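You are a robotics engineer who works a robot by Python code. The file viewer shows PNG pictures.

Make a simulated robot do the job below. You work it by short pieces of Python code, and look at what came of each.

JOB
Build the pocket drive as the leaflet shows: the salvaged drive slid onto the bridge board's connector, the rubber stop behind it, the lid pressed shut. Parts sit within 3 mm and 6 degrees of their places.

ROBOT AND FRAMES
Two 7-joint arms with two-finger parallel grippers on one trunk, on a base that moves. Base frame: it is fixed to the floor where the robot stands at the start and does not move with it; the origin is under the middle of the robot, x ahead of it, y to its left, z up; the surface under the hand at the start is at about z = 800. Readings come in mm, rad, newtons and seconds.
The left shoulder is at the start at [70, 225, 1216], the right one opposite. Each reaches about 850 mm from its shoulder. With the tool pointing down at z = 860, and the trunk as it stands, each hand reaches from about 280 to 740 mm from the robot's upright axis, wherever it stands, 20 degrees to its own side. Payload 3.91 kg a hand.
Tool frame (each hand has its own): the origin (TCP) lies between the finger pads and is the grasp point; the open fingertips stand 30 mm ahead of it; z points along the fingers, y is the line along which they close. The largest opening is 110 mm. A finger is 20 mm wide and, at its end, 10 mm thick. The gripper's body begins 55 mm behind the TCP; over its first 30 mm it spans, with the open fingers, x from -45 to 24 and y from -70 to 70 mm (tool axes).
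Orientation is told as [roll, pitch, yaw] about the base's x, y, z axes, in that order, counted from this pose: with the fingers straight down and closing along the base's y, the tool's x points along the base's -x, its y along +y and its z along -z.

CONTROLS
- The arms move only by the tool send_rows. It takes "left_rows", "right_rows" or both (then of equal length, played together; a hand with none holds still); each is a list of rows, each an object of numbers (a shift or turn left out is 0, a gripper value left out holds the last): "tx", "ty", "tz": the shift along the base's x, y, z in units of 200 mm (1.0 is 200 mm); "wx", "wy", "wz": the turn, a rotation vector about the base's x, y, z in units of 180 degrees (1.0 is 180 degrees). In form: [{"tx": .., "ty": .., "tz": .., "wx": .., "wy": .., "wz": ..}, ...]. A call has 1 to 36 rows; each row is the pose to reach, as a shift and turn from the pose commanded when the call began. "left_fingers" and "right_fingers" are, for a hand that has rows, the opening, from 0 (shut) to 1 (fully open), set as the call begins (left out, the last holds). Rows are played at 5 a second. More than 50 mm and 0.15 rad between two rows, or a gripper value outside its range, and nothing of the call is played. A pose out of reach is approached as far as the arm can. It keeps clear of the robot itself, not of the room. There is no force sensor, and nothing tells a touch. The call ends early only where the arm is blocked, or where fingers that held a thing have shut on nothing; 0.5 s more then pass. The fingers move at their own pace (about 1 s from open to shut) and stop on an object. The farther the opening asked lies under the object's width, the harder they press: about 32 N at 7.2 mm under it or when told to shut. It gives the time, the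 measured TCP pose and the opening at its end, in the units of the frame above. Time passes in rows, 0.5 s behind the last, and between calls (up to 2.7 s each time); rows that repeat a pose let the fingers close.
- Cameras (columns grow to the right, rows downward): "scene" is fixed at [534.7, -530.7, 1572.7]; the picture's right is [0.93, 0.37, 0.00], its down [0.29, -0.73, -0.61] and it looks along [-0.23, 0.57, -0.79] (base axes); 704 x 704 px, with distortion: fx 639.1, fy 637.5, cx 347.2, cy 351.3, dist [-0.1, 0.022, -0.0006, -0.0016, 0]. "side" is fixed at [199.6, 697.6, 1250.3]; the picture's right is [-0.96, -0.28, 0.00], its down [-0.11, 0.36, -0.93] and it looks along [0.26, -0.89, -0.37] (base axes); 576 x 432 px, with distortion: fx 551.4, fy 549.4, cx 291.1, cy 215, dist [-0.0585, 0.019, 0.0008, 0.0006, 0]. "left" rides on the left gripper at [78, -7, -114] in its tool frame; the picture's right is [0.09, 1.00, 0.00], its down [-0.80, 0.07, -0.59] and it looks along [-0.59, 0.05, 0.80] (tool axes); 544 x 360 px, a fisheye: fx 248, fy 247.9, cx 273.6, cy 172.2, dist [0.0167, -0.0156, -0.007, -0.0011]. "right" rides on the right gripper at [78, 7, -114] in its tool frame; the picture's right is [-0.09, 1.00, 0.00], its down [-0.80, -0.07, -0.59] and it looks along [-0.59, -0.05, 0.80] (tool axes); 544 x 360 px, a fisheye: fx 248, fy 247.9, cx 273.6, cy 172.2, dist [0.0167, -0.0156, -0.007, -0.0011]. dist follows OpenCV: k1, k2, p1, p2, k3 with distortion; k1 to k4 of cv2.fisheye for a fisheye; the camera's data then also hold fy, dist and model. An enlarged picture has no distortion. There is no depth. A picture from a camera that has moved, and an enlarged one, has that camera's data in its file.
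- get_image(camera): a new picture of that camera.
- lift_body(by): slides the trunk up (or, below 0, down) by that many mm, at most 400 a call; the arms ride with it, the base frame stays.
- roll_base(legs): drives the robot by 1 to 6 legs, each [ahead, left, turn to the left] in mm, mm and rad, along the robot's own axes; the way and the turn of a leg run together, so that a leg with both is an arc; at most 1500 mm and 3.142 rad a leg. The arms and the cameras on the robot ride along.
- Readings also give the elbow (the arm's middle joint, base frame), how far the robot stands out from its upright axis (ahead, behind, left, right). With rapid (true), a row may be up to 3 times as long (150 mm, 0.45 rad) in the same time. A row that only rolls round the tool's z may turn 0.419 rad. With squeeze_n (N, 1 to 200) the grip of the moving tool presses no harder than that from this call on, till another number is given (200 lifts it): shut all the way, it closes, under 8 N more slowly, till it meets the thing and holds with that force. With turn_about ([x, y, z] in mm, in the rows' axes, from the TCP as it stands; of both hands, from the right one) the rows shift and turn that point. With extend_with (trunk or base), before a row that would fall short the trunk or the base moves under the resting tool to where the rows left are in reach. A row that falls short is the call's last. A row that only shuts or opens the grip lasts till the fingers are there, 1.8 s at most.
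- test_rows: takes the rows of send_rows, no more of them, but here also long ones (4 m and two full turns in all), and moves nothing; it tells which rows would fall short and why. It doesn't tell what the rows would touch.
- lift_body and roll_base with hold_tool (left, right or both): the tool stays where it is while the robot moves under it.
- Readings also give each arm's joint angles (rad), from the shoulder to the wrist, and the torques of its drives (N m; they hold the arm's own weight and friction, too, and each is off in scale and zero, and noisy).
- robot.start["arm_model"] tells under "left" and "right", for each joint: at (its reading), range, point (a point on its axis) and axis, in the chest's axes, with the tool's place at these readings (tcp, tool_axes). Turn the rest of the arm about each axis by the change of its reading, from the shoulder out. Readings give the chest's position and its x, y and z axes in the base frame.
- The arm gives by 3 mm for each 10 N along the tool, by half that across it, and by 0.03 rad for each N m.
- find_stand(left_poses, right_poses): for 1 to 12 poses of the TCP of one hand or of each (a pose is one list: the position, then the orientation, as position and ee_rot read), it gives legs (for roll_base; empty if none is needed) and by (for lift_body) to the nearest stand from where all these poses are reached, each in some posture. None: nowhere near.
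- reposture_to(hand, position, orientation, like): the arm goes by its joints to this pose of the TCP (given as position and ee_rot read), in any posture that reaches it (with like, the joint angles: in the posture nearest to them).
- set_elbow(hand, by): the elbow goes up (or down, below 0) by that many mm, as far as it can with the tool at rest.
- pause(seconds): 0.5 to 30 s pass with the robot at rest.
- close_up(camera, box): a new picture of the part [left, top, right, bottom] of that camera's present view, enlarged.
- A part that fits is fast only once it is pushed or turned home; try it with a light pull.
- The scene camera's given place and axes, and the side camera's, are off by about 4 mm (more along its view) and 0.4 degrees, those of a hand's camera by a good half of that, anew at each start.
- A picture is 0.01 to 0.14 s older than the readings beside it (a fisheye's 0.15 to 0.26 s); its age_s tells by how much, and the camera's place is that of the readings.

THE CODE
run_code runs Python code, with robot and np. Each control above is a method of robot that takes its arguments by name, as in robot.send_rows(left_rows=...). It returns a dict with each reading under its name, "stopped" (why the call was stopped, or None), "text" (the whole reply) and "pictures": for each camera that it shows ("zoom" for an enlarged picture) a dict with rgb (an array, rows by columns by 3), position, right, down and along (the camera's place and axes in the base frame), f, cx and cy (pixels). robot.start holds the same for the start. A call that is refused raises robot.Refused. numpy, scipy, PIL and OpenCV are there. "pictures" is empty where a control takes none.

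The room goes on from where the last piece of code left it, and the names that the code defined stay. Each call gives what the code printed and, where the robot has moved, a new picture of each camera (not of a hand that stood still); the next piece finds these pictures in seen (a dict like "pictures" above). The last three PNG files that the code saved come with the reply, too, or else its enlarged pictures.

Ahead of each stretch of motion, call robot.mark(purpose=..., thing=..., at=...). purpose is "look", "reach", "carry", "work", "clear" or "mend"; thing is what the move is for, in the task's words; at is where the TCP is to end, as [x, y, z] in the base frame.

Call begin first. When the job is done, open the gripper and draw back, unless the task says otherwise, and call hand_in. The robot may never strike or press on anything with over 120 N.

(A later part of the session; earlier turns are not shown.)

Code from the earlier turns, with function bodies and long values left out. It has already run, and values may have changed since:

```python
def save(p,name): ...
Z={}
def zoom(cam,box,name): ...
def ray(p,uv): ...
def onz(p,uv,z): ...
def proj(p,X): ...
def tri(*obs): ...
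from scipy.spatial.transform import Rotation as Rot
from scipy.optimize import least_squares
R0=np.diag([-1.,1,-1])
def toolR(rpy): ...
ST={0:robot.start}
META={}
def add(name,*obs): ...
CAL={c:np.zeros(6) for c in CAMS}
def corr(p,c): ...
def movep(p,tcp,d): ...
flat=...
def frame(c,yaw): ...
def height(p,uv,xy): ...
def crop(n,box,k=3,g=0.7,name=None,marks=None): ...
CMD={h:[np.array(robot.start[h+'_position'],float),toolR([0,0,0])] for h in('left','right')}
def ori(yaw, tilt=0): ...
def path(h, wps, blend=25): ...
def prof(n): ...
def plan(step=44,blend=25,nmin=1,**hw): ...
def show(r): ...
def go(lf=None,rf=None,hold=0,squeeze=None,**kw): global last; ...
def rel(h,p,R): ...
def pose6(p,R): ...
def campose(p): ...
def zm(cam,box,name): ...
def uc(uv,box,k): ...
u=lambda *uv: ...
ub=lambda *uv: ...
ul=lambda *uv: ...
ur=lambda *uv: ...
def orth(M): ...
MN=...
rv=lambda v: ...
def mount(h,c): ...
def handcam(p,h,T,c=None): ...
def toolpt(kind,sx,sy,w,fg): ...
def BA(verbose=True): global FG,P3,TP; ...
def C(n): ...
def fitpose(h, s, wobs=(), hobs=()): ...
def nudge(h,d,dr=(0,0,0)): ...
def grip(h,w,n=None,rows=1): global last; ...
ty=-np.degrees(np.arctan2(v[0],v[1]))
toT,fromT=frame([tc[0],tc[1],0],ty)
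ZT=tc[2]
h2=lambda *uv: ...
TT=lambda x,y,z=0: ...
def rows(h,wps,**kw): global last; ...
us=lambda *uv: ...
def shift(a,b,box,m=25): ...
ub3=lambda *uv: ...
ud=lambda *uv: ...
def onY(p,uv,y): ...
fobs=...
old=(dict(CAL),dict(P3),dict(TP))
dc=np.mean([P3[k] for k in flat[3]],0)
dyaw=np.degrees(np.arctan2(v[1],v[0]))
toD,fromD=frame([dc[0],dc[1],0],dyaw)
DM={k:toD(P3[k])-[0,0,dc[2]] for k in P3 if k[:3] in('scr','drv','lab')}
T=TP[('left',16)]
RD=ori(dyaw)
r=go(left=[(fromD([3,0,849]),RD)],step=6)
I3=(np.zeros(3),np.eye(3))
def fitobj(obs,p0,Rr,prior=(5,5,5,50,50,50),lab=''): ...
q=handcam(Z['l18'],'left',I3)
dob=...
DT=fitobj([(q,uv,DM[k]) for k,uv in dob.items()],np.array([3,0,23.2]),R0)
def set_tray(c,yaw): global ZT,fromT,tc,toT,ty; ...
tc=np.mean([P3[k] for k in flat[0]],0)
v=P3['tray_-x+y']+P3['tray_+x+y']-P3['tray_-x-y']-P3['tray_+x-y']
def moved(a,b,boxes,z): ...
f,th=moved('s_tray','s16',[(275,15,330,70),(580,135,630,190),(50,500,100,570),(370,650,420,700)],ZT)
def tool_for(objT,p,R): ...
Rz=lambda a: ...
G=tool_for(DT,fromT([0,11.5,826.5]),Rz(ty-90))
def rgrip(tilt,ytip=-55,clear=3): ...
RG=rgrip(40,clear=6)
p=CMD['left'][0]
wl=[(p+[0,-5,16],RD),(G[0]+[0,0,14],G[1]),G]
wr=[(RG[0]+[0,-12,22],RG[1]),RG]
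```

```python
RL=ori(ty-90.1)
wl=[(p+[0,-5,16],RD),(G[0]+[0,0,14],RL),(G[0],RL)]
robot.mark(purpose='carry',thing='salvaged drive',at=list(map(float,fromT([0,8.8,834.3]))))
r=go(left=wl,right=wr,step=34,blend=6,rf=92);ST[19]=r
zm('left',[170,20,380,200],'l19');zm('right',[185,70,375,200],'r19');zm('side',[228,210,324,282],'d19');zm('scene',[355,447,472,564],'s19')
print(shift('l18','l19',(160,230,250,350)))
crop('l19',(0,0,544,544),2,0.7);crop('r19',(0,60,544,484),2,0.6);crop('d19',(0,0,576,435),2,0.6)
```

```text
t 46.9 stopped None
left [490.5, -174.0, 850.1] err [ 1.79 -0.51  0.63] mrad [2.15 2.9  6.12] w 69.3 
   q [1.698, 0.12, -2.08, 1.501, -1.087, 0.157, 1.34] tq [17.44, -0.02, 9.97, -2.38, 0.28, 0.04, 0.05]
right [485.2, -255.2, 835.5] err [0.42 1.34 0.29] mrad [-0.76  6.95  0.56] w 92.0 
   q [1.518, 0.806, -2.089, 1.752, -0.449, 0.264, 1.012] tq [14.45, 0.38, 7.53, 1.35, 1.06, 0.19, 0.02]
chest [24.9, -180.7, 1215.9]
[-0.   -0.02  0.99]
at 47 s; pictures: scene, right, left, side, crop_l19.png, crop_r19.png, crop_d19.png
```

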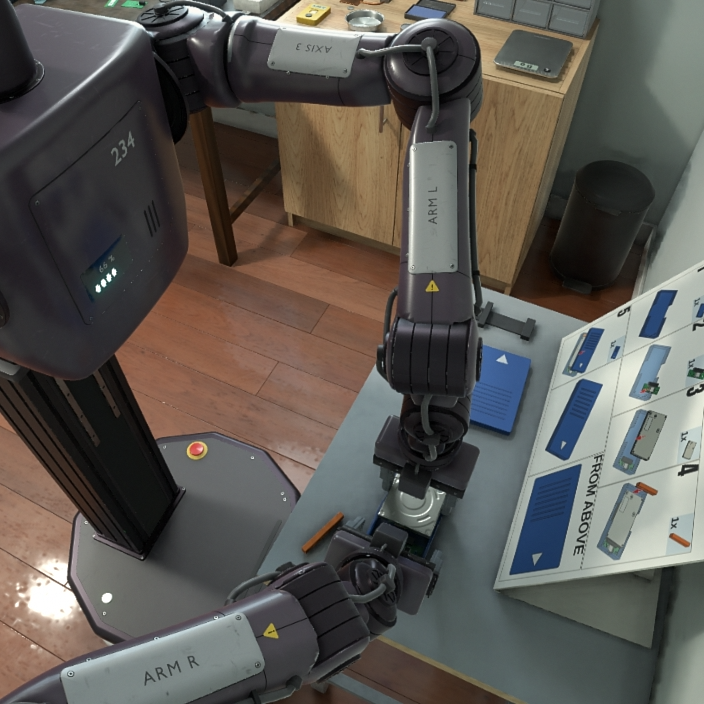

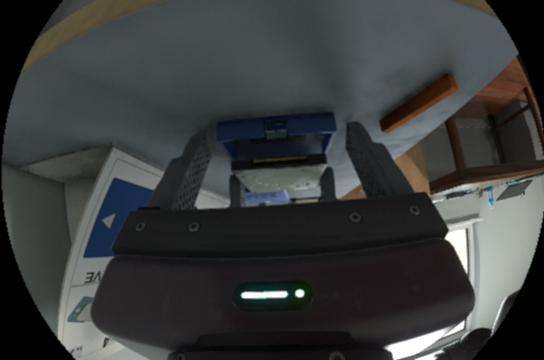

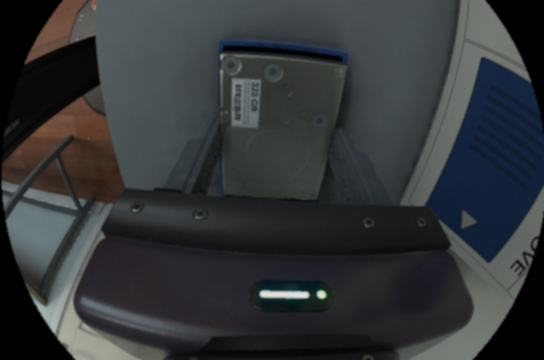

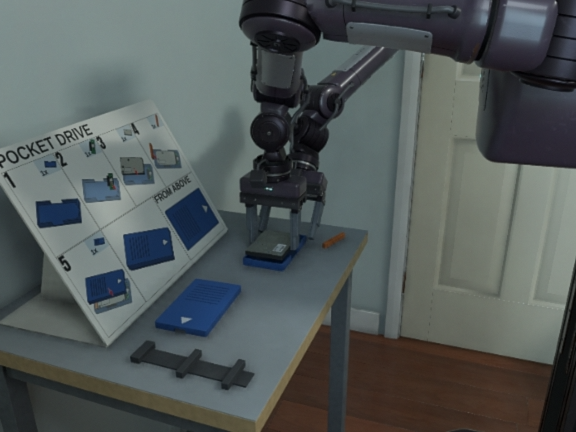

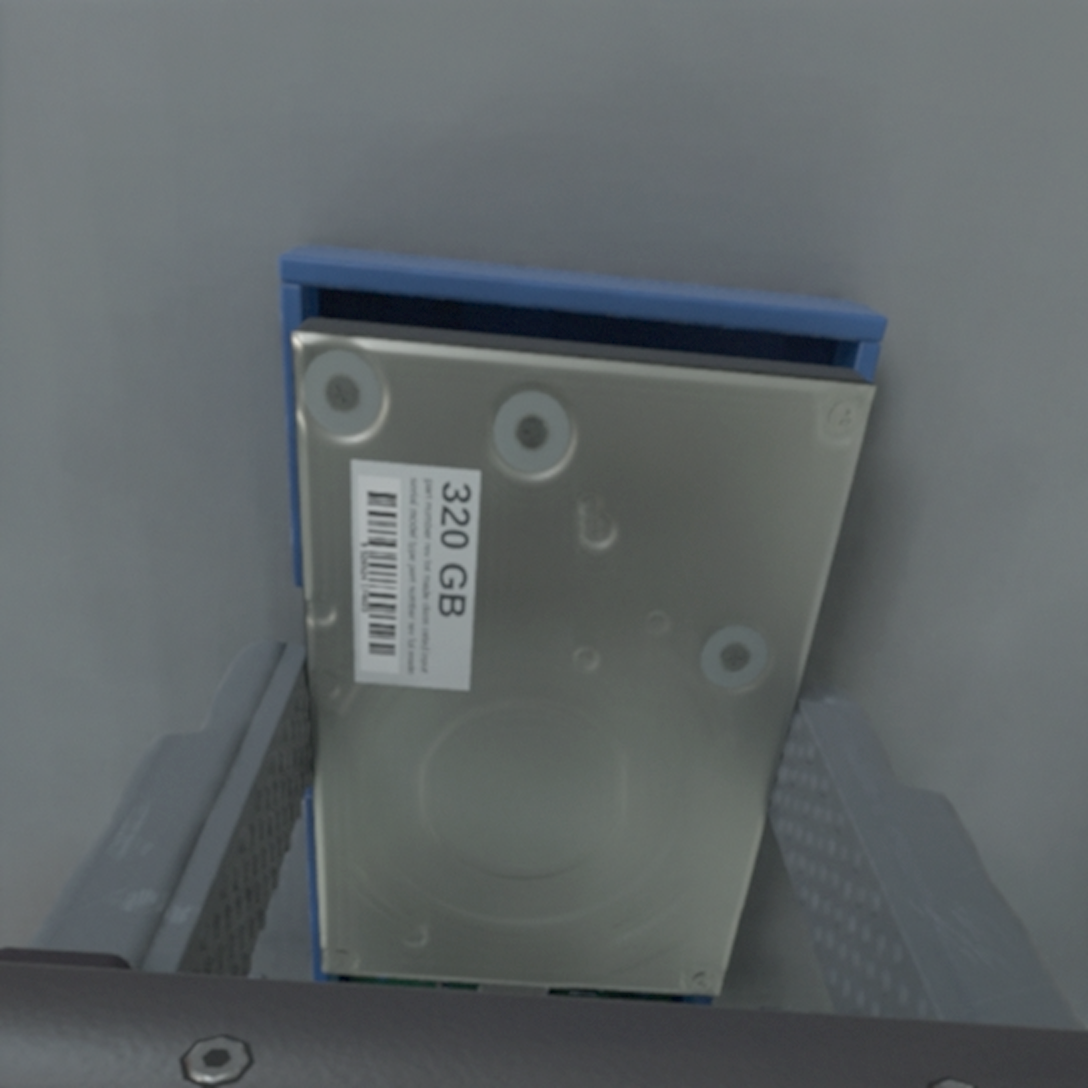

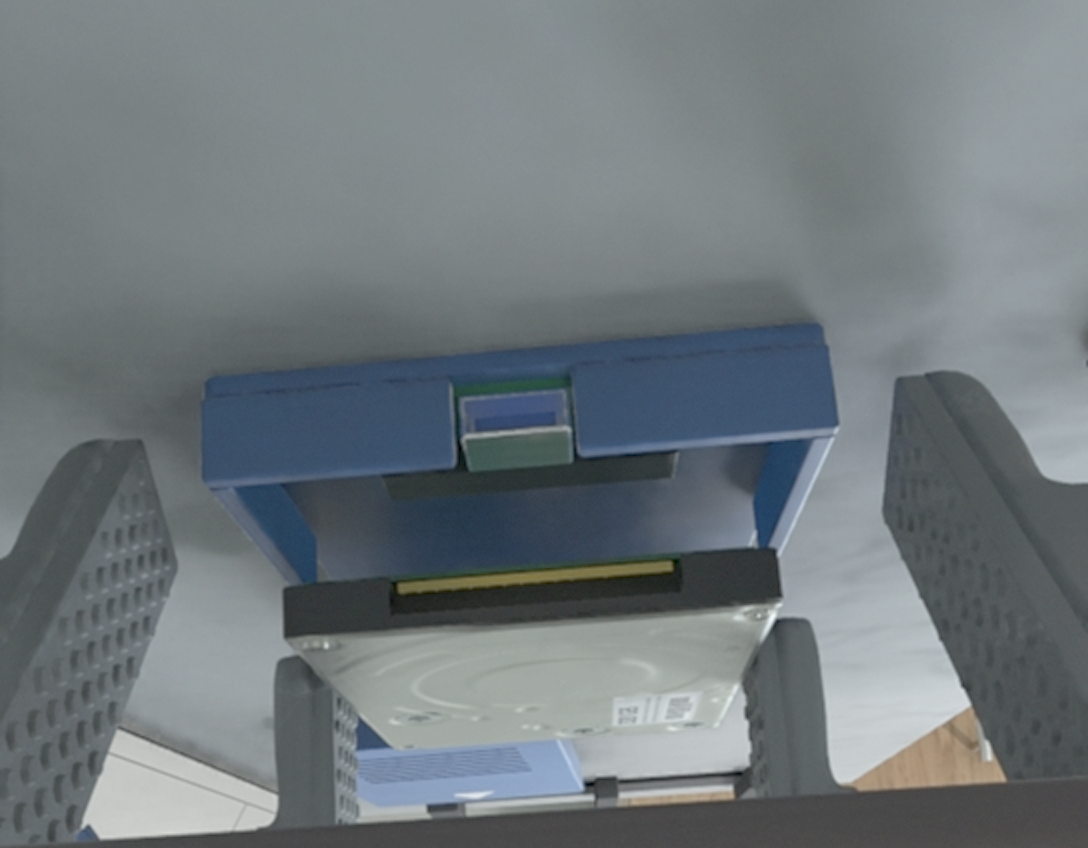

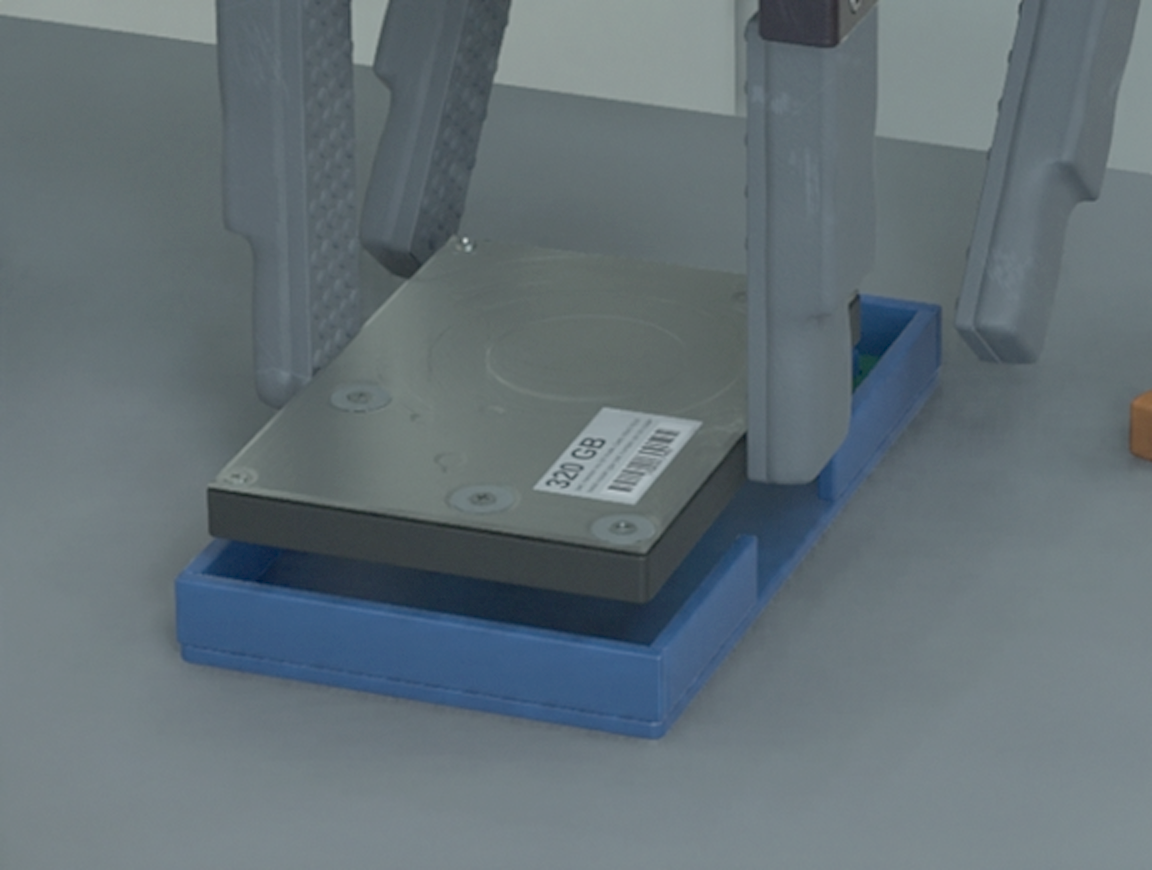

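```python
u9=lambda *uv:uc(uv,np.array([0,60]),2)
TT=lambda x,y,z=0:fromT([x,y,ZT+z])
T=fitpose('right',19,[('r19',u9(202,480),TT(38.5,-66)),('r19',u9(839,427),TT(-38.5,-66)),('r19',u9(456,460),TT(7.9,-66)),('r19',u9(579,450),TT(-7.9,-66)),('r19',u9(207,377),TT(38.5,-66,-13.4)),('r19',u9(823,322),TT(-38.5,-66,-13.4))],[('d19',h2(954,324),'tip',-1,1),('d19',h2(980,360),'tip',1,1)])
print(toT(T[0]+T[1]@[10,0,30]),toT(T[0]+T[1]@[-10,0,30]),ty+90)
```

```text
right pose [ 485.19 -256.99  835.23] [  0.44 -39.92  86.74] d [-0.01 -1.79 -0.27 -0.26 -1.05 -0.91] res [-0.1  0.2  1.8 -0.4 -1.8 -0.4  2.4 -1.  -2.7  1.   2.8  0.7  1.1  0.1  1.9 -0.7]
[  0.26 -63.12 805.8 ] [  0.34 -47.79 818.64] 87.0450269680163
at 47 s; pictures: none, as the robot has not moved
```

```python
dv=lambda x,y,z:Rz(ty)@np.array([x,y,z],float)
w=nudge('right',dv(-0.3,5,-3.2),(0,-0.4,0.3))
print(robot.test_rows(right_rows=[rel('right',*w)]*2,left_rows=[rel('left',fromT([0,9,833]),RL),rel('left',fromT([0,-8,833]),RL)])['text'])
robot.mark(purpose='reach',thing='tray',at=list(map(float,w[0])))
go(right=[w],step=5)
r=grip('right',0,20);ST[20]=r
zm('left',[170,20,380,200],'l20');zm('right',[205,95,350,200],'r20');zm('side',[228,210,324,282],'d20');zm('scene',[370,475,455,560],'s20')
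crop('l20',(100,100,480,520),2.5,0.7);crop('r20',(0,60,544,484),2,0.6);crop('d20',(0,0,576,435),2,0.6)
```

```text
every row is in reach
t 47.7 stopped None
left [490.5, -174.0, 850.2] err [ 1.79 -0.51  0.73] mrad [2.1  1.9  6.12] w 69.3 
   q [1.698, 0.12, -2.08, 1.501, -1.087, 0.157, 1.34] tq [16.99, -0.52, 10.5, -2.25, 0.14, 0.05, 0.08]
right [484.0, -250.1, 834.0] err [-0.74  1.43  1.99] mrad [-3.39  1.75  2.04] w 92.0 
   q [1.51, 0.791, -2.087, 1.749, -0.443, 0.248, 1.005] tq [14.76, 0.39, 7.54, 1.86, 1.14, 0.24, 0.0]
chest [24.8, -180.7, 1216.0]
t 48.9 stopped None
left [490.5, -174.1, 850.1] err [ 1.79 -0.61  0.63] mrad [2.1  1.9  6.12] w 69.3 
   q [1.698, 0.12, -2.08, 1.501, -1.087, 0.157, 1.34] tq [16.79, 0.07, 10.74, -2.45, 0.19, 0.05, 0.12]
right [483.8, -250.5, 833.7] err [-0.94  1.03  1.69] mrad [-2.12  7.84  3.18] w 76.8 
   q [1.508, 0.791, -2.086, 1.745, -0.443, 0.255, 1.005] tq [15.43, 0.98, 7.37, 1.54, 1.15, 0.22, -0.04]
chest [25.0, -180.7, 1215.9]
at 49 s; pictures: scene, right, side, crop_l20.png, crop_r20.png, crop_d20.png
```

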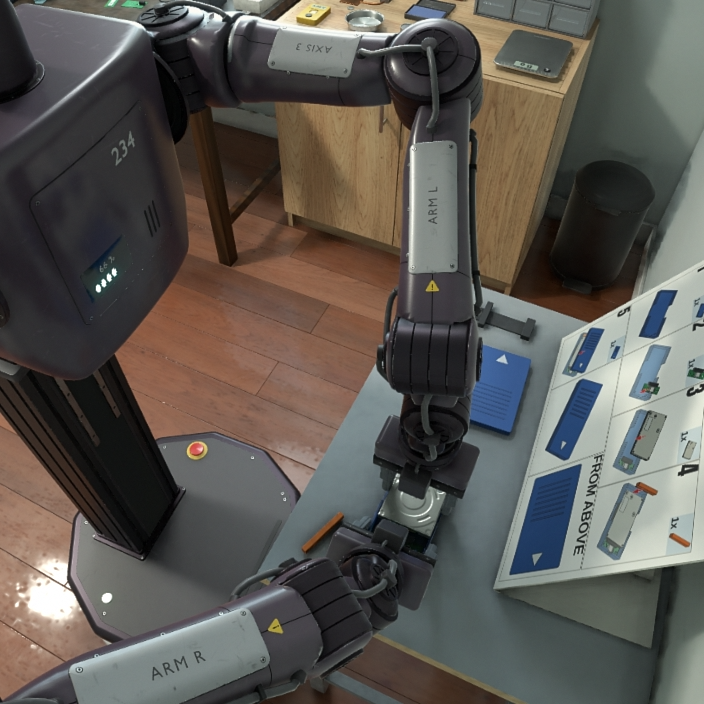

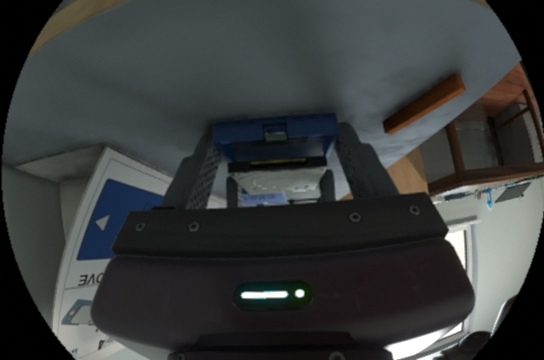

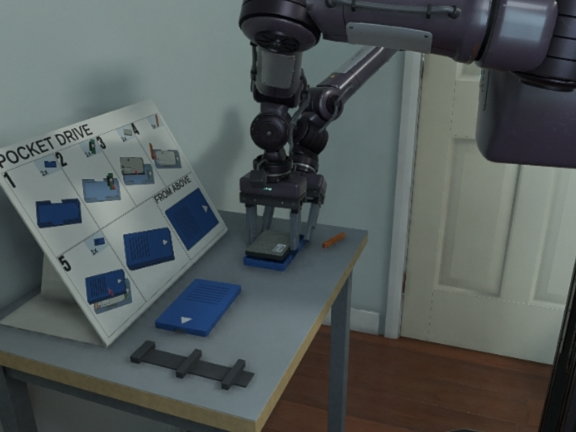

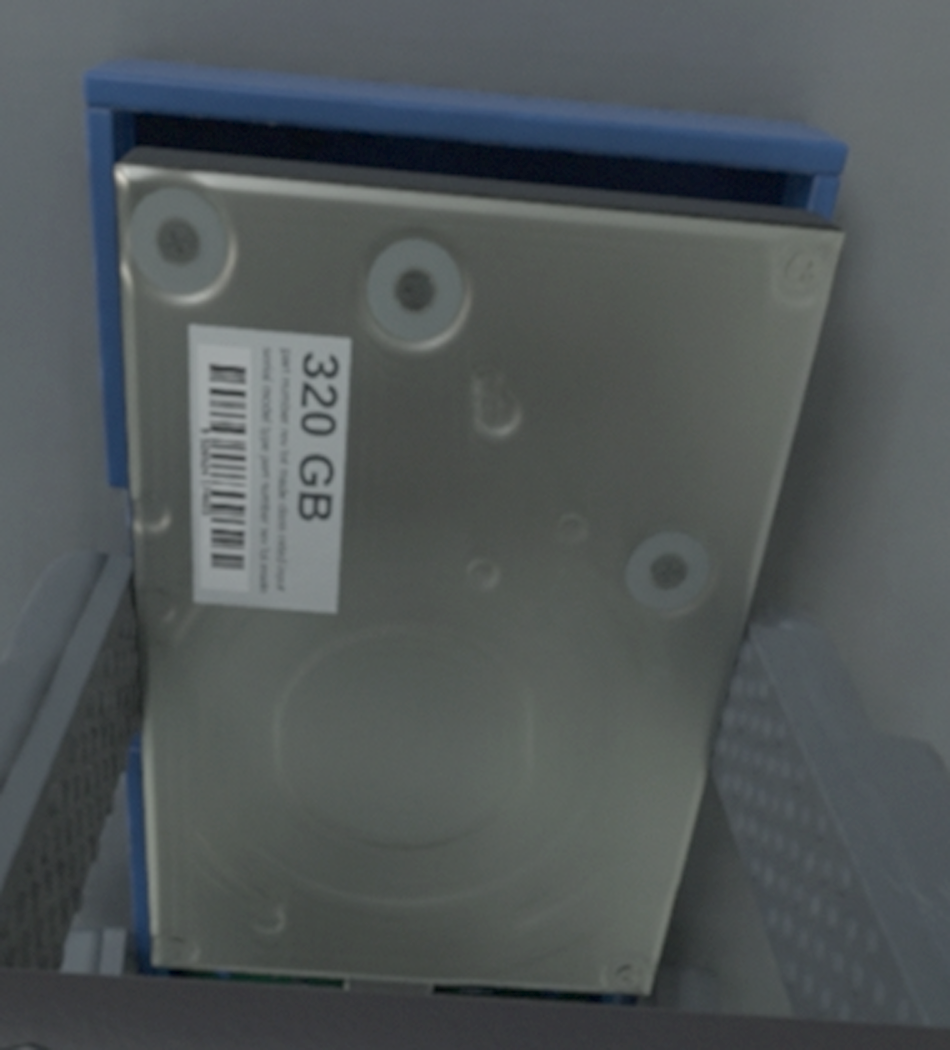

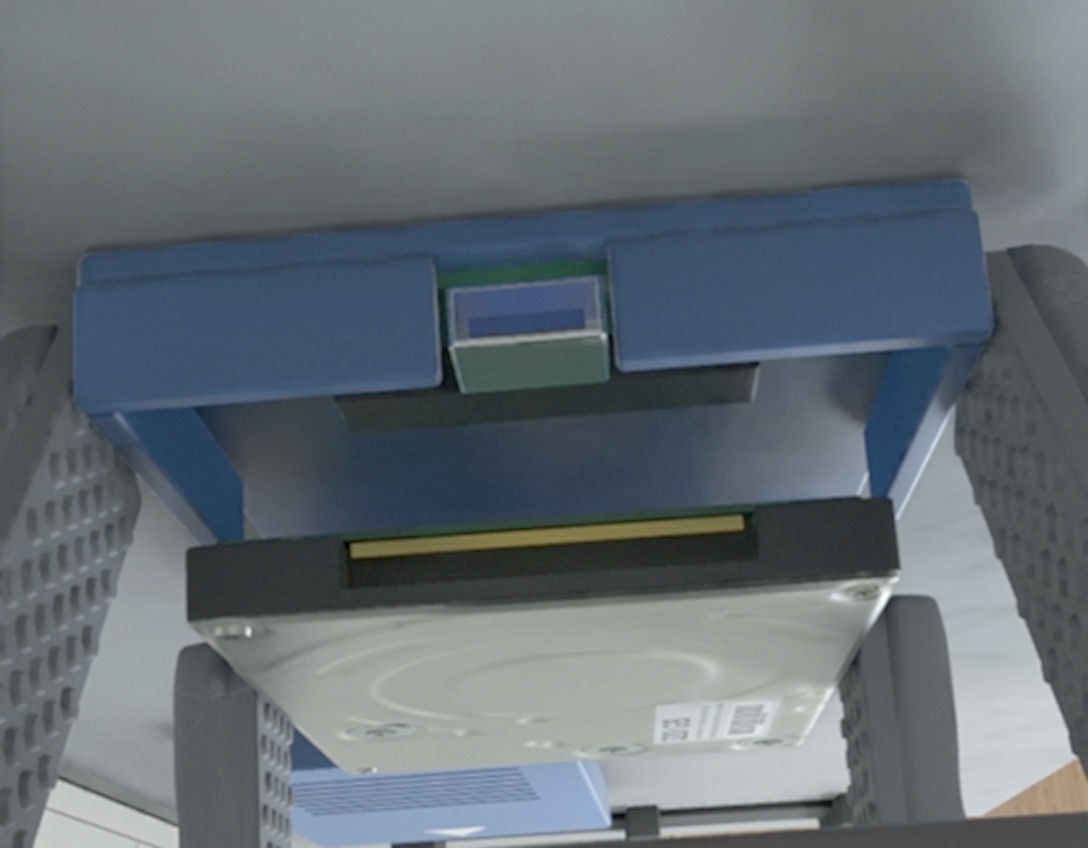

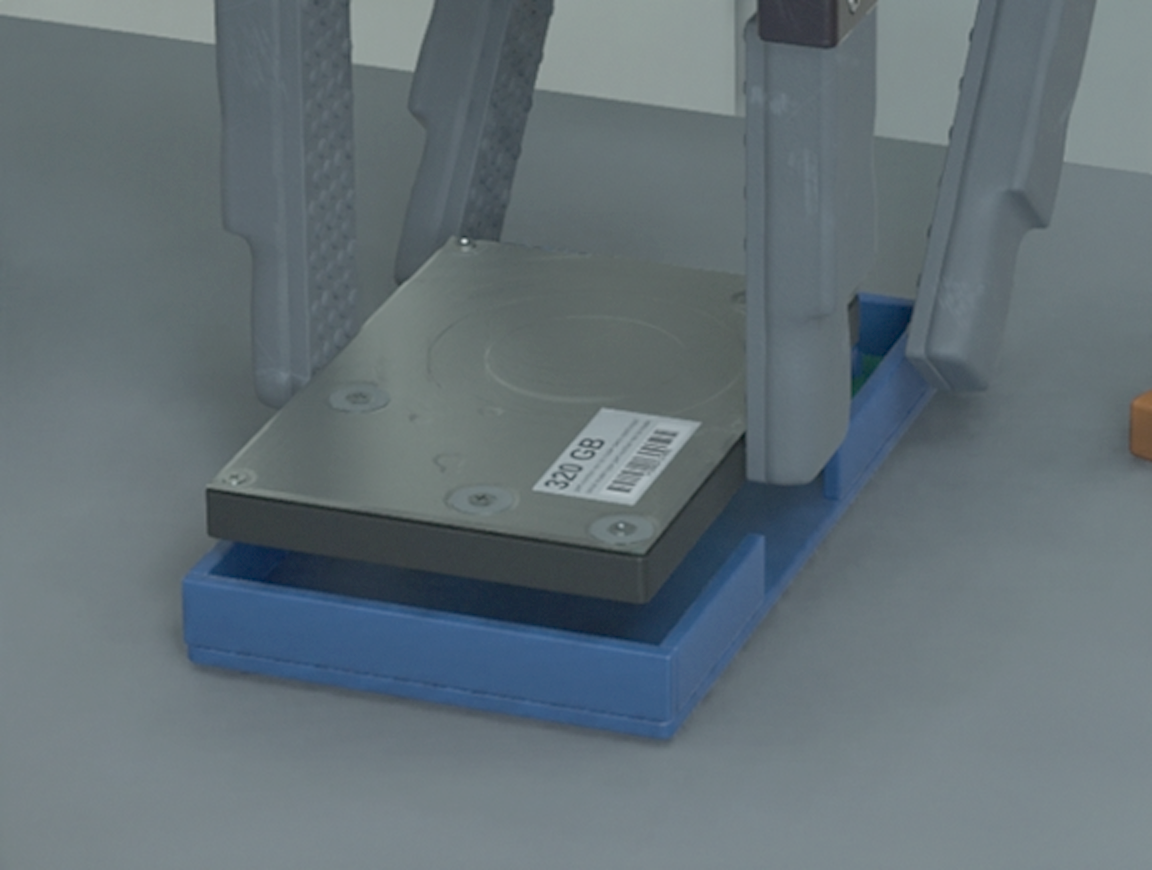

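```python
def joint(s,bodies,obs,quiet=False):
    B=dict(bodies)
    for h in MN:B[h]=(np.array(ST[s][h+'_position']),toolR(ST[s][h+'_ee_rot']),[1,1,1,2.5,2.5,2.5])
    ks=list(B)
    def P(x): return {k:(B[k][0]+x[6*i:6*i+3],rv(x[6*i+3:6*i+6])@B[k][1]) for i,k in enumerate(ks)}
    def res(x):
        T=P(x);r=[];cc={}
        for n,uv,b,X in obs:
            if n not in cc: c=META[n][0];cc[n]=handcam(Z[n],c,T[c]) if c in MN else corr(Z[n],CAL[c])
            r.append(proj(cc[n],T[b][0]+T[b][1]@np.array(X,float))[0]-uv)
        return np.concatenate(r+[x[6*i:6*i+6]/np.array(B[k][2]) for i,k in enumerate(ks)])
    o=least_squares(res,np.zeros(6*len(ks)),loss='soft_l1',f_scale=1.5);T=P(o.x)
    e=o.fun[:2*len(obs)].reshape(-1,2);print('rms',np.sqrt((e**2).mean()),[(a[0],a[2],tuple(np.round(a[3],1).tolist()),b.round(1).tolist()) for a,b in zip(obs,e) if np.linalg.norm(b)>2.2])
    for h in MN:TP[(h,s)]=T[h]
    return T
def relp(A,B): return A[1].T@(B[0]-A[0]),Rot.from_matrix(A[1].T@B[1]).as_euler('zyx',degrees=True)
ul2=lambda *uv:uc(uv,np.array([100,100]),2.5)
obs=[('l20',uv,'drive',DM[k]) for k,uv in dob.items()]
obs+=[('d20',h2(*uv),'drive',DM[k]) for k,uv in {'scr1':(358,396),'scr2':(480,498),'scr3':(620,527),'scr4':(236,477),'scr5':(464,242),'drv-x+y':(206,488),'drv-x-y':(645,556),'lab1':(631,503),'lab2':(532,490),'lab3':(603,408),'lab4':(701,420)}.items()]
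obs+=[('r20',u9(*uv),'drive',DM[k]) for k,uv in {'drv+x+y':(188,622),'drv+x-y':(900,571),'scr1':(381,730),'scr5':(233,631),'scr6':(864,591),'lab3':(655,705),'lab2':(655,744)}.items()]
obs+=[('l20',ul2(84,78),'tray',(-38.5,66,0)),('l20',ul2(850,150),'tray',(38.5,66,0)),('l20',ul2(109,487),'tray',(-38.5,24,0)),('l20',ul2(126,752),'tray',(-38.5,-12.5,0)),('l20',ul2(111,110),'tray',(-36,63.5,0)),('l20',ul2(813,174),'tray',(36,63.5,0)),
('d20',h2(180,576),'tray',(38.5,66,0)),('d20',h2(671,654),'tray',(-38.5,66,0)),('d20',h2(765,536),'tray',(-38.5,24,0)),
('r20',u9(73,405),'tray',(38.5,-66,0)),('r20',u9(996,331),'tray',(-38.5,-66,0)),('r20',u9(443,376),'tray',(7.7,-66,0)),('r20',u9(617,362),'tray',(-7.7,-66,0)),('r20',u9(243,483),'tray',(36,-12.5,-11)),('r20',u9(864,432),'tray',(-36,-12.5,-11))]
T=joint(20,{'tray':(tc,Rz(ty),[3,3,.4,5,5,30]),'drive':(fromT([0,11.5,826.5]),Rz(ty-90),[5,5,5,30,30,30])},obs)
print('tray',T['tray'][0],Rot.from_matrix(T['tray'][1]).as_euler('zyx',degrees=True));print('drive in tray',relp(T['tray'],T['drive']))
print('drive in tool',relp(T['left'],(T['drive'][0],T['drive'][1]@R0)))
set_tray(T['tray'][0],Rot.from_matrix(T['tray'][1]).as_euler('zyx',degrees=True)[0])
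q=C('r20');print('con',toT(onz(q,[u9(352,433),u9(752,401)],808.3)),'recess',onY(q,u9(346,588),-38.3),onY(q,u9(760,557),-38.3),onY(q,u9(187,549),-38.3),onY(q,u9(188,622),-38.3),onY(q,u9(900,571),-38.3))
print('cmd-true',CMD['left'][0]-T['left'][0],Rot.from_matrix(CMD['left'][1]@T['left'][1].T).as_rotvec()*1e3)
```

```text
rms 0.9744366397392753 [('r20', 'tray', (7.7, -66.0, 0.0), [-3.2, 0.2]), ('r20', 'tray', (36.0, -12.5, -11.0), [-0.7, -2.6]), ('r20', 'tray', (-36.0, -12.5, -11.0), [1.8, -1.8])]
tray [ 488.39 -182.    813.88] [-2.41 -0.17 -0.1 ]
drive in tray (array([ 1.45, 11.03, 12.52]), array([-90.16,   0.29,  -0.34]))
drive in tool (array([ 2.4 ,  0.06, 23.34]), array([-0.18, -0.57, -0.02]))
con [[ 19.07 -38.68 808.3 ]
 [-20.79 -39.01 808.3 ]] recess [ 20.25 -38.3  824.19] [-20.21 -38.3  824.07] [ 36.03 -38.3  819.01] [ 36.   -38.3  826.48] [-33.4  -38.3  826.47]
cmd-true [-1.43 -0.03 -0.25] [-2.5  -2.03 -5.48]
at 49 s; pictures: none, as the robot has not moved
```

```python
robot.mark(purpose='carry',thing='salvaged drive',at=list(map(float,fromT([0,9.3,834.7]))))
r=go(left=[nudge('left',dv(-1.45,0.7,-2.3),(0.25,-0.2,0.16))],step=2.5);ST[21]=r
zm('left',[170,20,380,200],'l21');zm('right',[205,95,350,200],'r21');zm('side',[228,210,324,282],'d21')
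def track(obs,s0,s1,half=11,m=20,thr=0.9):
    out=[]
    for n,uv,b,X in obs:
        n1=n[0]+str(s1);x,y=int(round(uv[0])),int(round(uv[1]))
        try:s=shift(n,n1,(x-half,y-half,x+half+1,y+half+1),m)
        except Exception as e:continue
        if s[2]>thr:out.append((n1,tuple(np.array(uv)+s[:2]),b,X))
    print(len(out),'of',len(obs));return out
obs20=obs
T=joint(21,{'tray':(tc,Rz(ty),[3,3,.4,5,5,30]),'drive':(fromT([0,11.5,824]),Rz(ty-90),[5,5,5,30,30,30])},track(obs20,20,21))
print('drive in tray',relp(T['tray'],T['drive']))
```

```text
t 49.6 stopped None
left [488.0, -173.4, 846.2] err [ 0.71 -0.67 -0.97] mrad [1.47 0.19 4.32] w 69.3 
   q [1.695, 0.12, -2.084, 1.51, -1.084, 0.141, 1.347] tq [17.2, -0.83, 10.57, -1.72, 0.18, -0.01, 0.18]
right [483.9, -250.6, 833.8] err [-0.84  0.93  1.79] mrad [-2.12  7.84  3.18] w 76.7 
   q [1.508, 0.791, -2.086, 1.745, -0.443, 0.255, 1.005] tq [14.88, 1.04, 7.45, 1.5, 1.25, 0.29, -0.02]
chest [24.9, -180.7, 1215.9]
40 of 46
rms 1.1513278945843188 [('d21', 'drive', (-6.0, -11.8, 1.3), [-0.6, -2.2]), ('r21', 'drive', (46.1, -31.4, 0.2), [-1.1, -2.9]), ('l21', 'tray', (-38.5, -12.5, 0.0), [0.6, 5.4]), ('l21', 'tray', (36.0, 63.5, 0.0), [3.0, 0.6]), ('r21', 'tray', (7.7, -66.0, 0.0), [-3.0, 0.0])]
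drive in tray (array([ 0.29, 11.3 ,  9.78]), array([-89.95,   0.01,  -0.7 ]))
at 50 s; pictures: scene, side, l21.png, r21.png, d21.png
```

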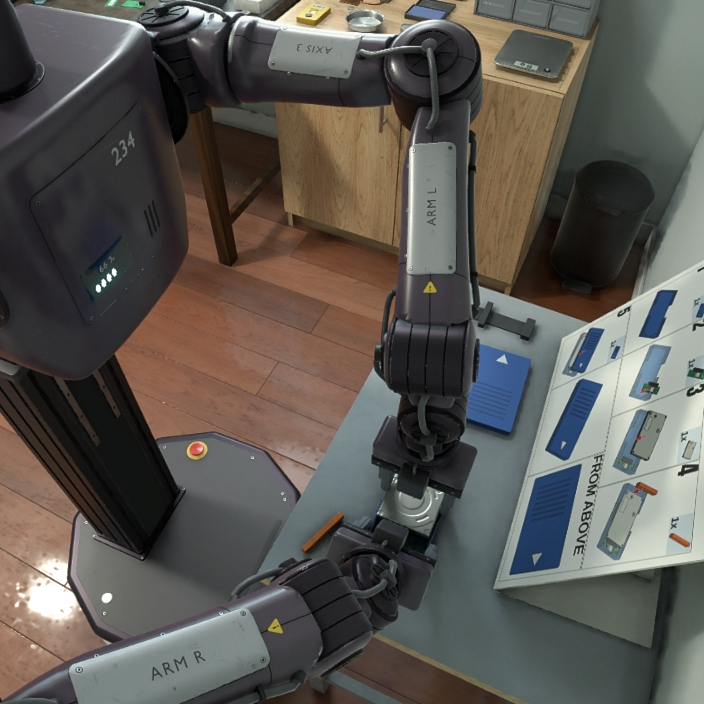

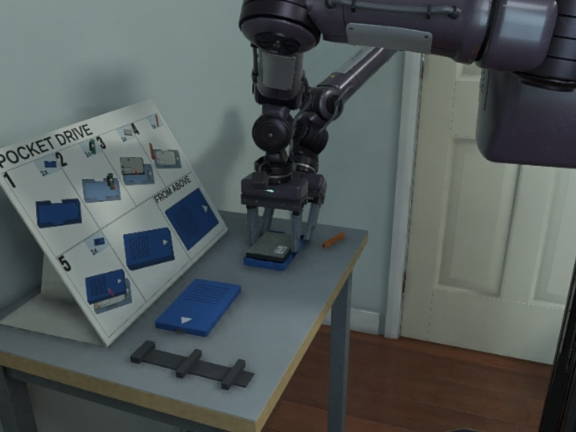

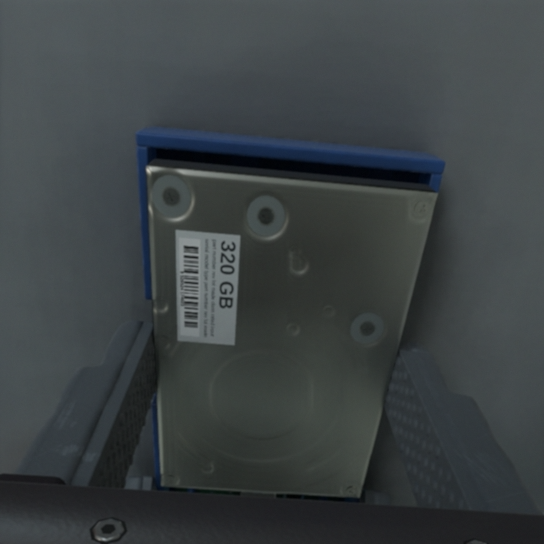

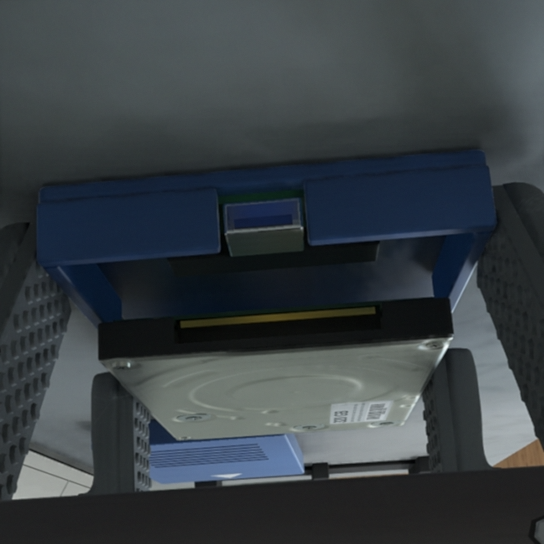

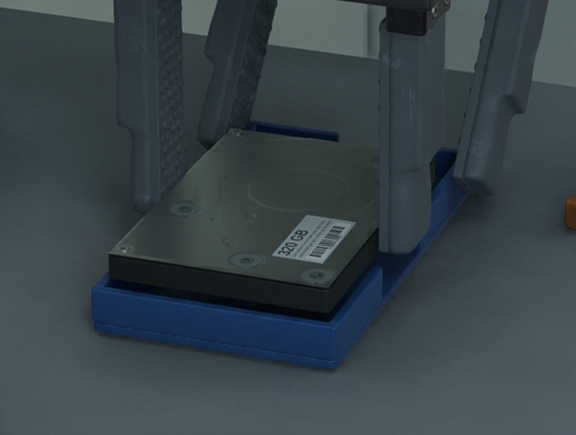

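```python
w1=nudge('left',dv(-0.3,0.5,-1),(0.4,0,0));w2=nudge('left',dv(-0.3,0.5,-12.3),(0.4,0,0))
r=go(left=[w1,w2],step=3,blend=0);ST[22]=r
zm('left',[170,20,380,200],'l22');zm('right',[205,95,350,200],'r22');zm('side',[228,210,324,282],'d22');zm('scene',[370,475,455,560],'s22')
print(shift('l21','l22',(160,230,250,350)))
crop('l22',(100,100,480,520),2.5,0.7);crop('r22',(0,60,544,484),2,0.6);crop('d22',(0,0,576,435),2,0.6)
```

```text
t 51.3 stopped None
left [489.0, -172.6, 834.2] err [ 1.99 -0.38 -0.67] mrad [2.58 1.78 2.34] w 69.3 
   q [1.669, 0.106, -2.098, 1.482, -1.075, 0.134, 1.337] tq [16.1, -0.4, 9.4, -1.95, 0.04, 0.02, 0.15]
right [484.9, -250.6, 832.0] err [ 0.16  0.93 -0.01] mrad [-2.12  7.84  3.18] w 76.7 
   q [1.508, 0.789, -2.086, 1.745, -0.445, 0.255, 1.007] tq [14.91, 0.6, 7.95, 1.07, 1.33, 0.4, 0.0]
chest [24.9, -180.7, 1215.9]
[ 0.01 -0.    1.  ]
at 51 s; pictures: scene, left, side, crop_l22.png, crop_r22.png, crop_d22.png
```

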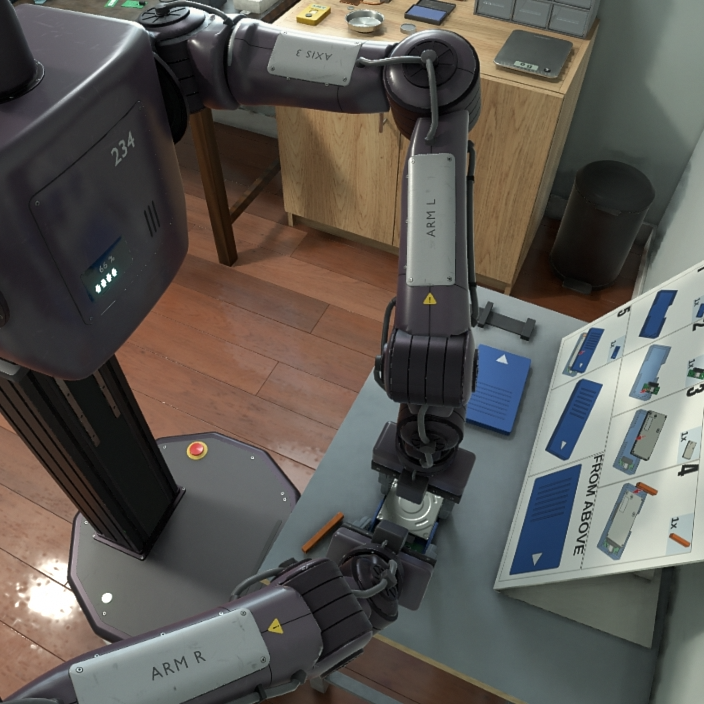

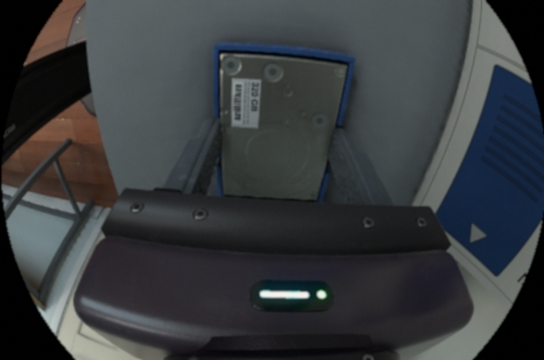

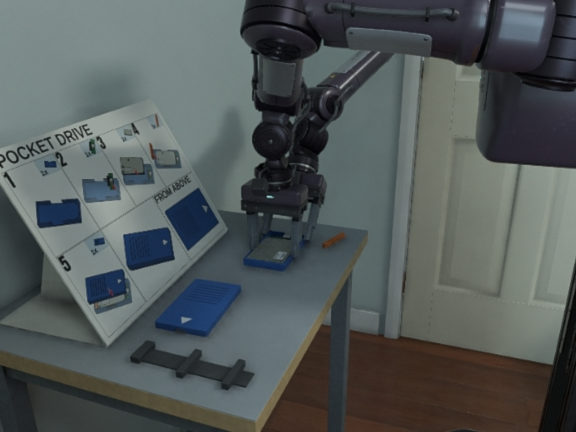

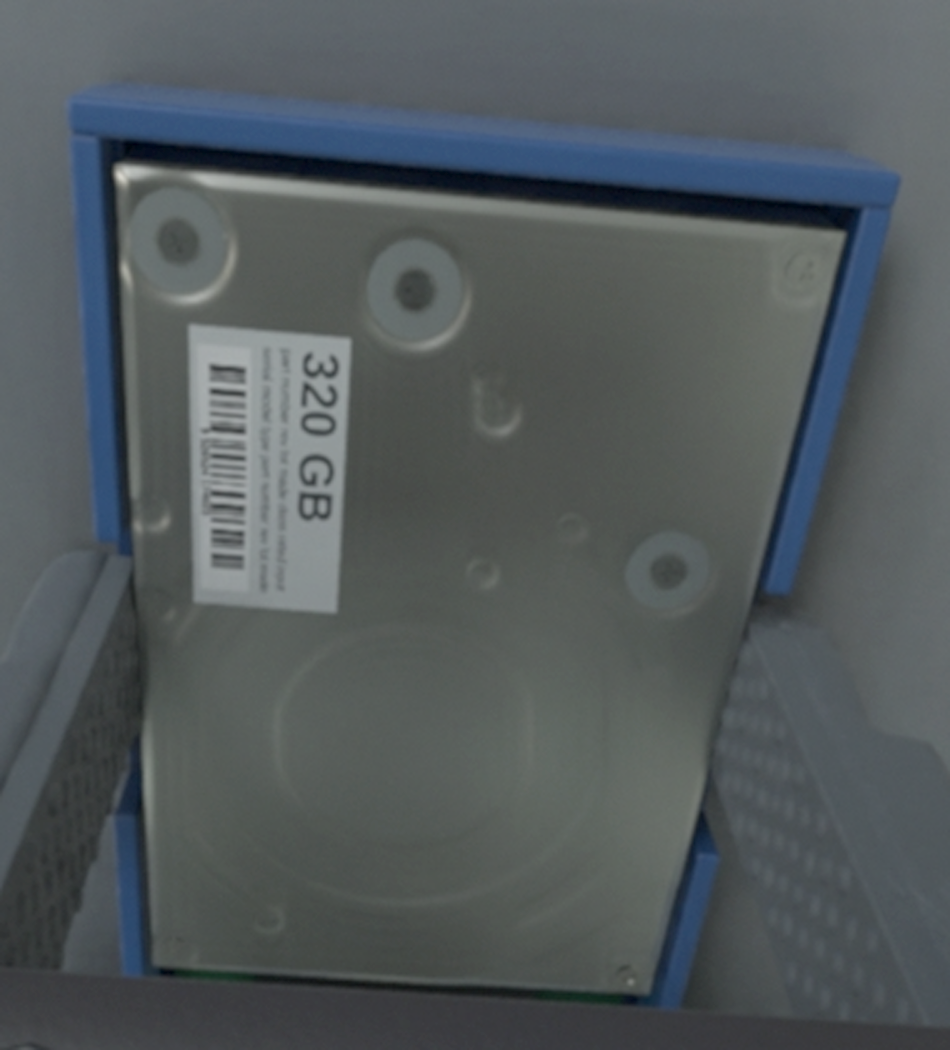

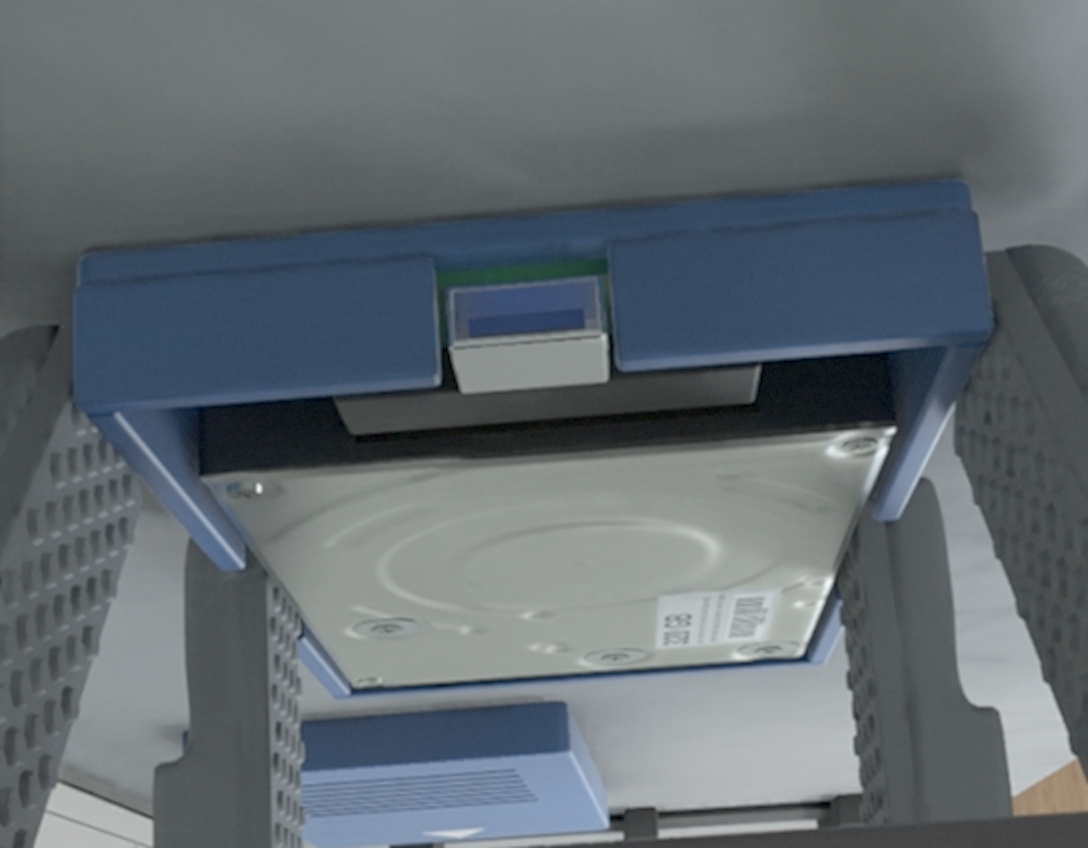

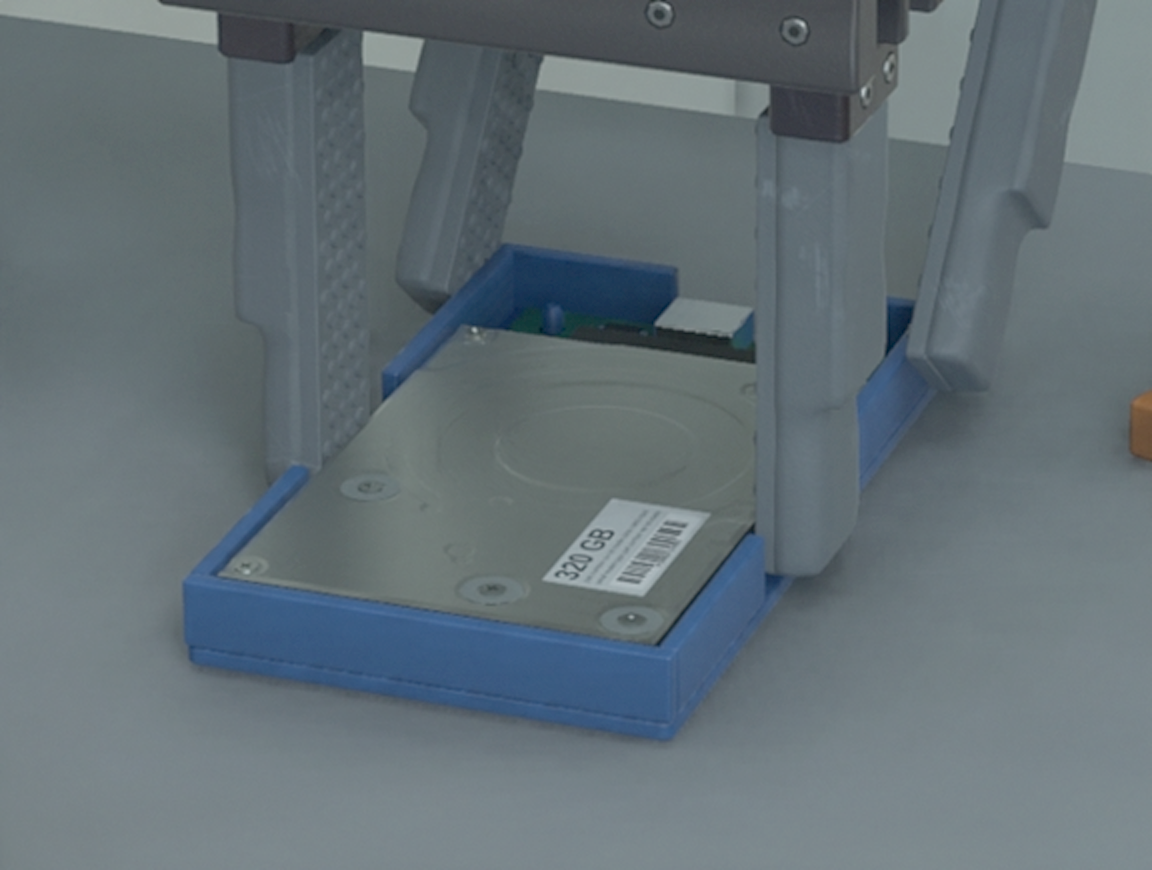

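```python
obs=[('l22',uv,'drive',DM[k]) for k,uv in dob.items()]
obs+=[('d22',h2(*uv),'drive',DM[k]) for k,uv in {'scr1':(370,487),'scr2':(492,589),'scr3':(631,619),'scr4':(246,567),'scr5':(475,332),'lab1':(642,595),'lab2':(542,581),'lab3':(613,499),'lab4':(711,511)}.items()]
obs+=[('r22',u9(*uv),'drive',DM[k]) for k,uv in {'drv+x+y':(199,476),'drv+x-y':(898,425),'scr1':(385,627),'scr5':(247,489),'scr6':(860,446),'lab3':(658,596),'lab2':(657,646)}.items()]
obs+=[('l22',ul2(68,103),'tray',(-38.5,66,0)),('l22',ul2(902,180),'tray',(38.5,66,0)),('l22',ul2(96,542),'tray',(-38.5,24,0)),('l22',ul2(791,594),'tray',(38.5,24,0)),('l22',ul2(116,815),'tray',(-38.5,-12.5,0)),('l22',ul2(720,854),'tray',(38.5,-12.5,0))]
obs+=[(n[0]+'22',uv,b,X) for n,uv,b,X in obs20 if b=='tray' and n[0]!='l' and X[2]==0]+[('d22',h2(504,243),'tray',(38.5,-66,0)),('r22',u9(222,570),'tray',(38.5,-12.5,0)),('r22',u9(899,521),'tray',(-38.5,-12.5,0))]
obs22=obs
def drivefit(s,obs):
    T=joint(s,{'tray':(tc,Rz(ty),[3,3,.4,5,5,30]),'drive':(fromT([0,8,811.5]),Rz(ty-90),[5,5,5,30,30,30])},obs)
    print('tray',T['tray'][0],Rot.from_matrix(T['tray'][1]).as_euler('zyx',degrees=True),'drive in tray',relp(T['tray'],T['drive']));return T
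T=drivefit(22,obs22)
P22=[CMD['left'][0].copy(),CMD['left'][1].copy()]
def snapD(s):
    ST[s]=last;zm('left',[170,20,380,200],f'l{s}');zm('right',[205,95,350,200],f'r{s}');zm('side',[228,210,324,282],f'd{s}')
    T=drivefit(s,track(obs22,22,s,m=40,thr=0.88));crop(f'l{s}',(100,80,480,520),2,0.7);crop(f'r{s}',(0,60,544,484),2,0.6);crop(f'd{s}',(0,0,576,435),2,0.6);return T
assert abs(relp(T['tray'],T['drive'])[0][2]+2.3)<0.8
robot.mark(purpose='work',thing='salvaged drive',at=list(map(float,P22[0]+dv(0,-7,0))))
rows('left',[(P22[0]+dv(0,-y,-0.2),P22[1]) for y in (1,2.5,4,5.5,7,8.5,9.5)],left_fingers=0,squeeze_n=24)
T=snapD(23)
```

```text
rms 0.8613777608410441 [('r22', 'tray', (7.7, -66.0, 0.0), [-3.1, -0.2])]
tray [ 487.95 -181.47  813.78] [-2.54 -0.05  0.09] drive in tray (array([ 0.01, 11.37, -2.12]), array([-90.11,   0.17,  -0.  ]))
t 53.0 stopped None
left [487.7, -181.5, 835.6] err [1.09 0.21 0.93] mrad [3.67 3.74 6.37] w 69.2 
   q [1.663, 0.08, -2.089, 1.463, -1.086, 0.138, 1.347] tq [16.29, -2.08, 11.12, -1.04, 0.75, 0.27, 0.18]
right [483.8, -252.4, 832.2] err [-0.94 -0.87  0.19] mrad [-3.05  9.42  3.46] w 76.7 
   q [1.508, 0.791, -2.087, 1.745, -0.445, 0.255, 1.007] tq [16.23, 0.28, 8.39, 2.37, 1.92, 0.39, -0.05]
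chest [25.0, -180.8, 1215.9]
37 of 45
rms 2.6951815519154194 [('r23', 'drive', (49.5, 34.7, 0.0), [2.1, 1.1]), ('l23', 'tray', (-38.5, 24.0, 0.0), [-1.0, -21.2]), ('r23', 'tray', (7.7, -66.0, 0.0), [-3.8, 0.0]), ('d23', 'tray', (38.5, -66.0, 0.0), [-0.5, -2.3]), ('r23', 'tray', (-38.5, -12.5, 0.0), [-1.7, 4.1])]
tray [ 487.5  -182.94  813.66] [-2.44  0.01 -0.13] drive in tray (array([-0.34,  5.4 , -1.86]), array([-89.98,   0.29,   0.23]))
at 53 s; pictures: scene, left, side, crop_l23.png, crop_r23.png, crop_d23.png
```

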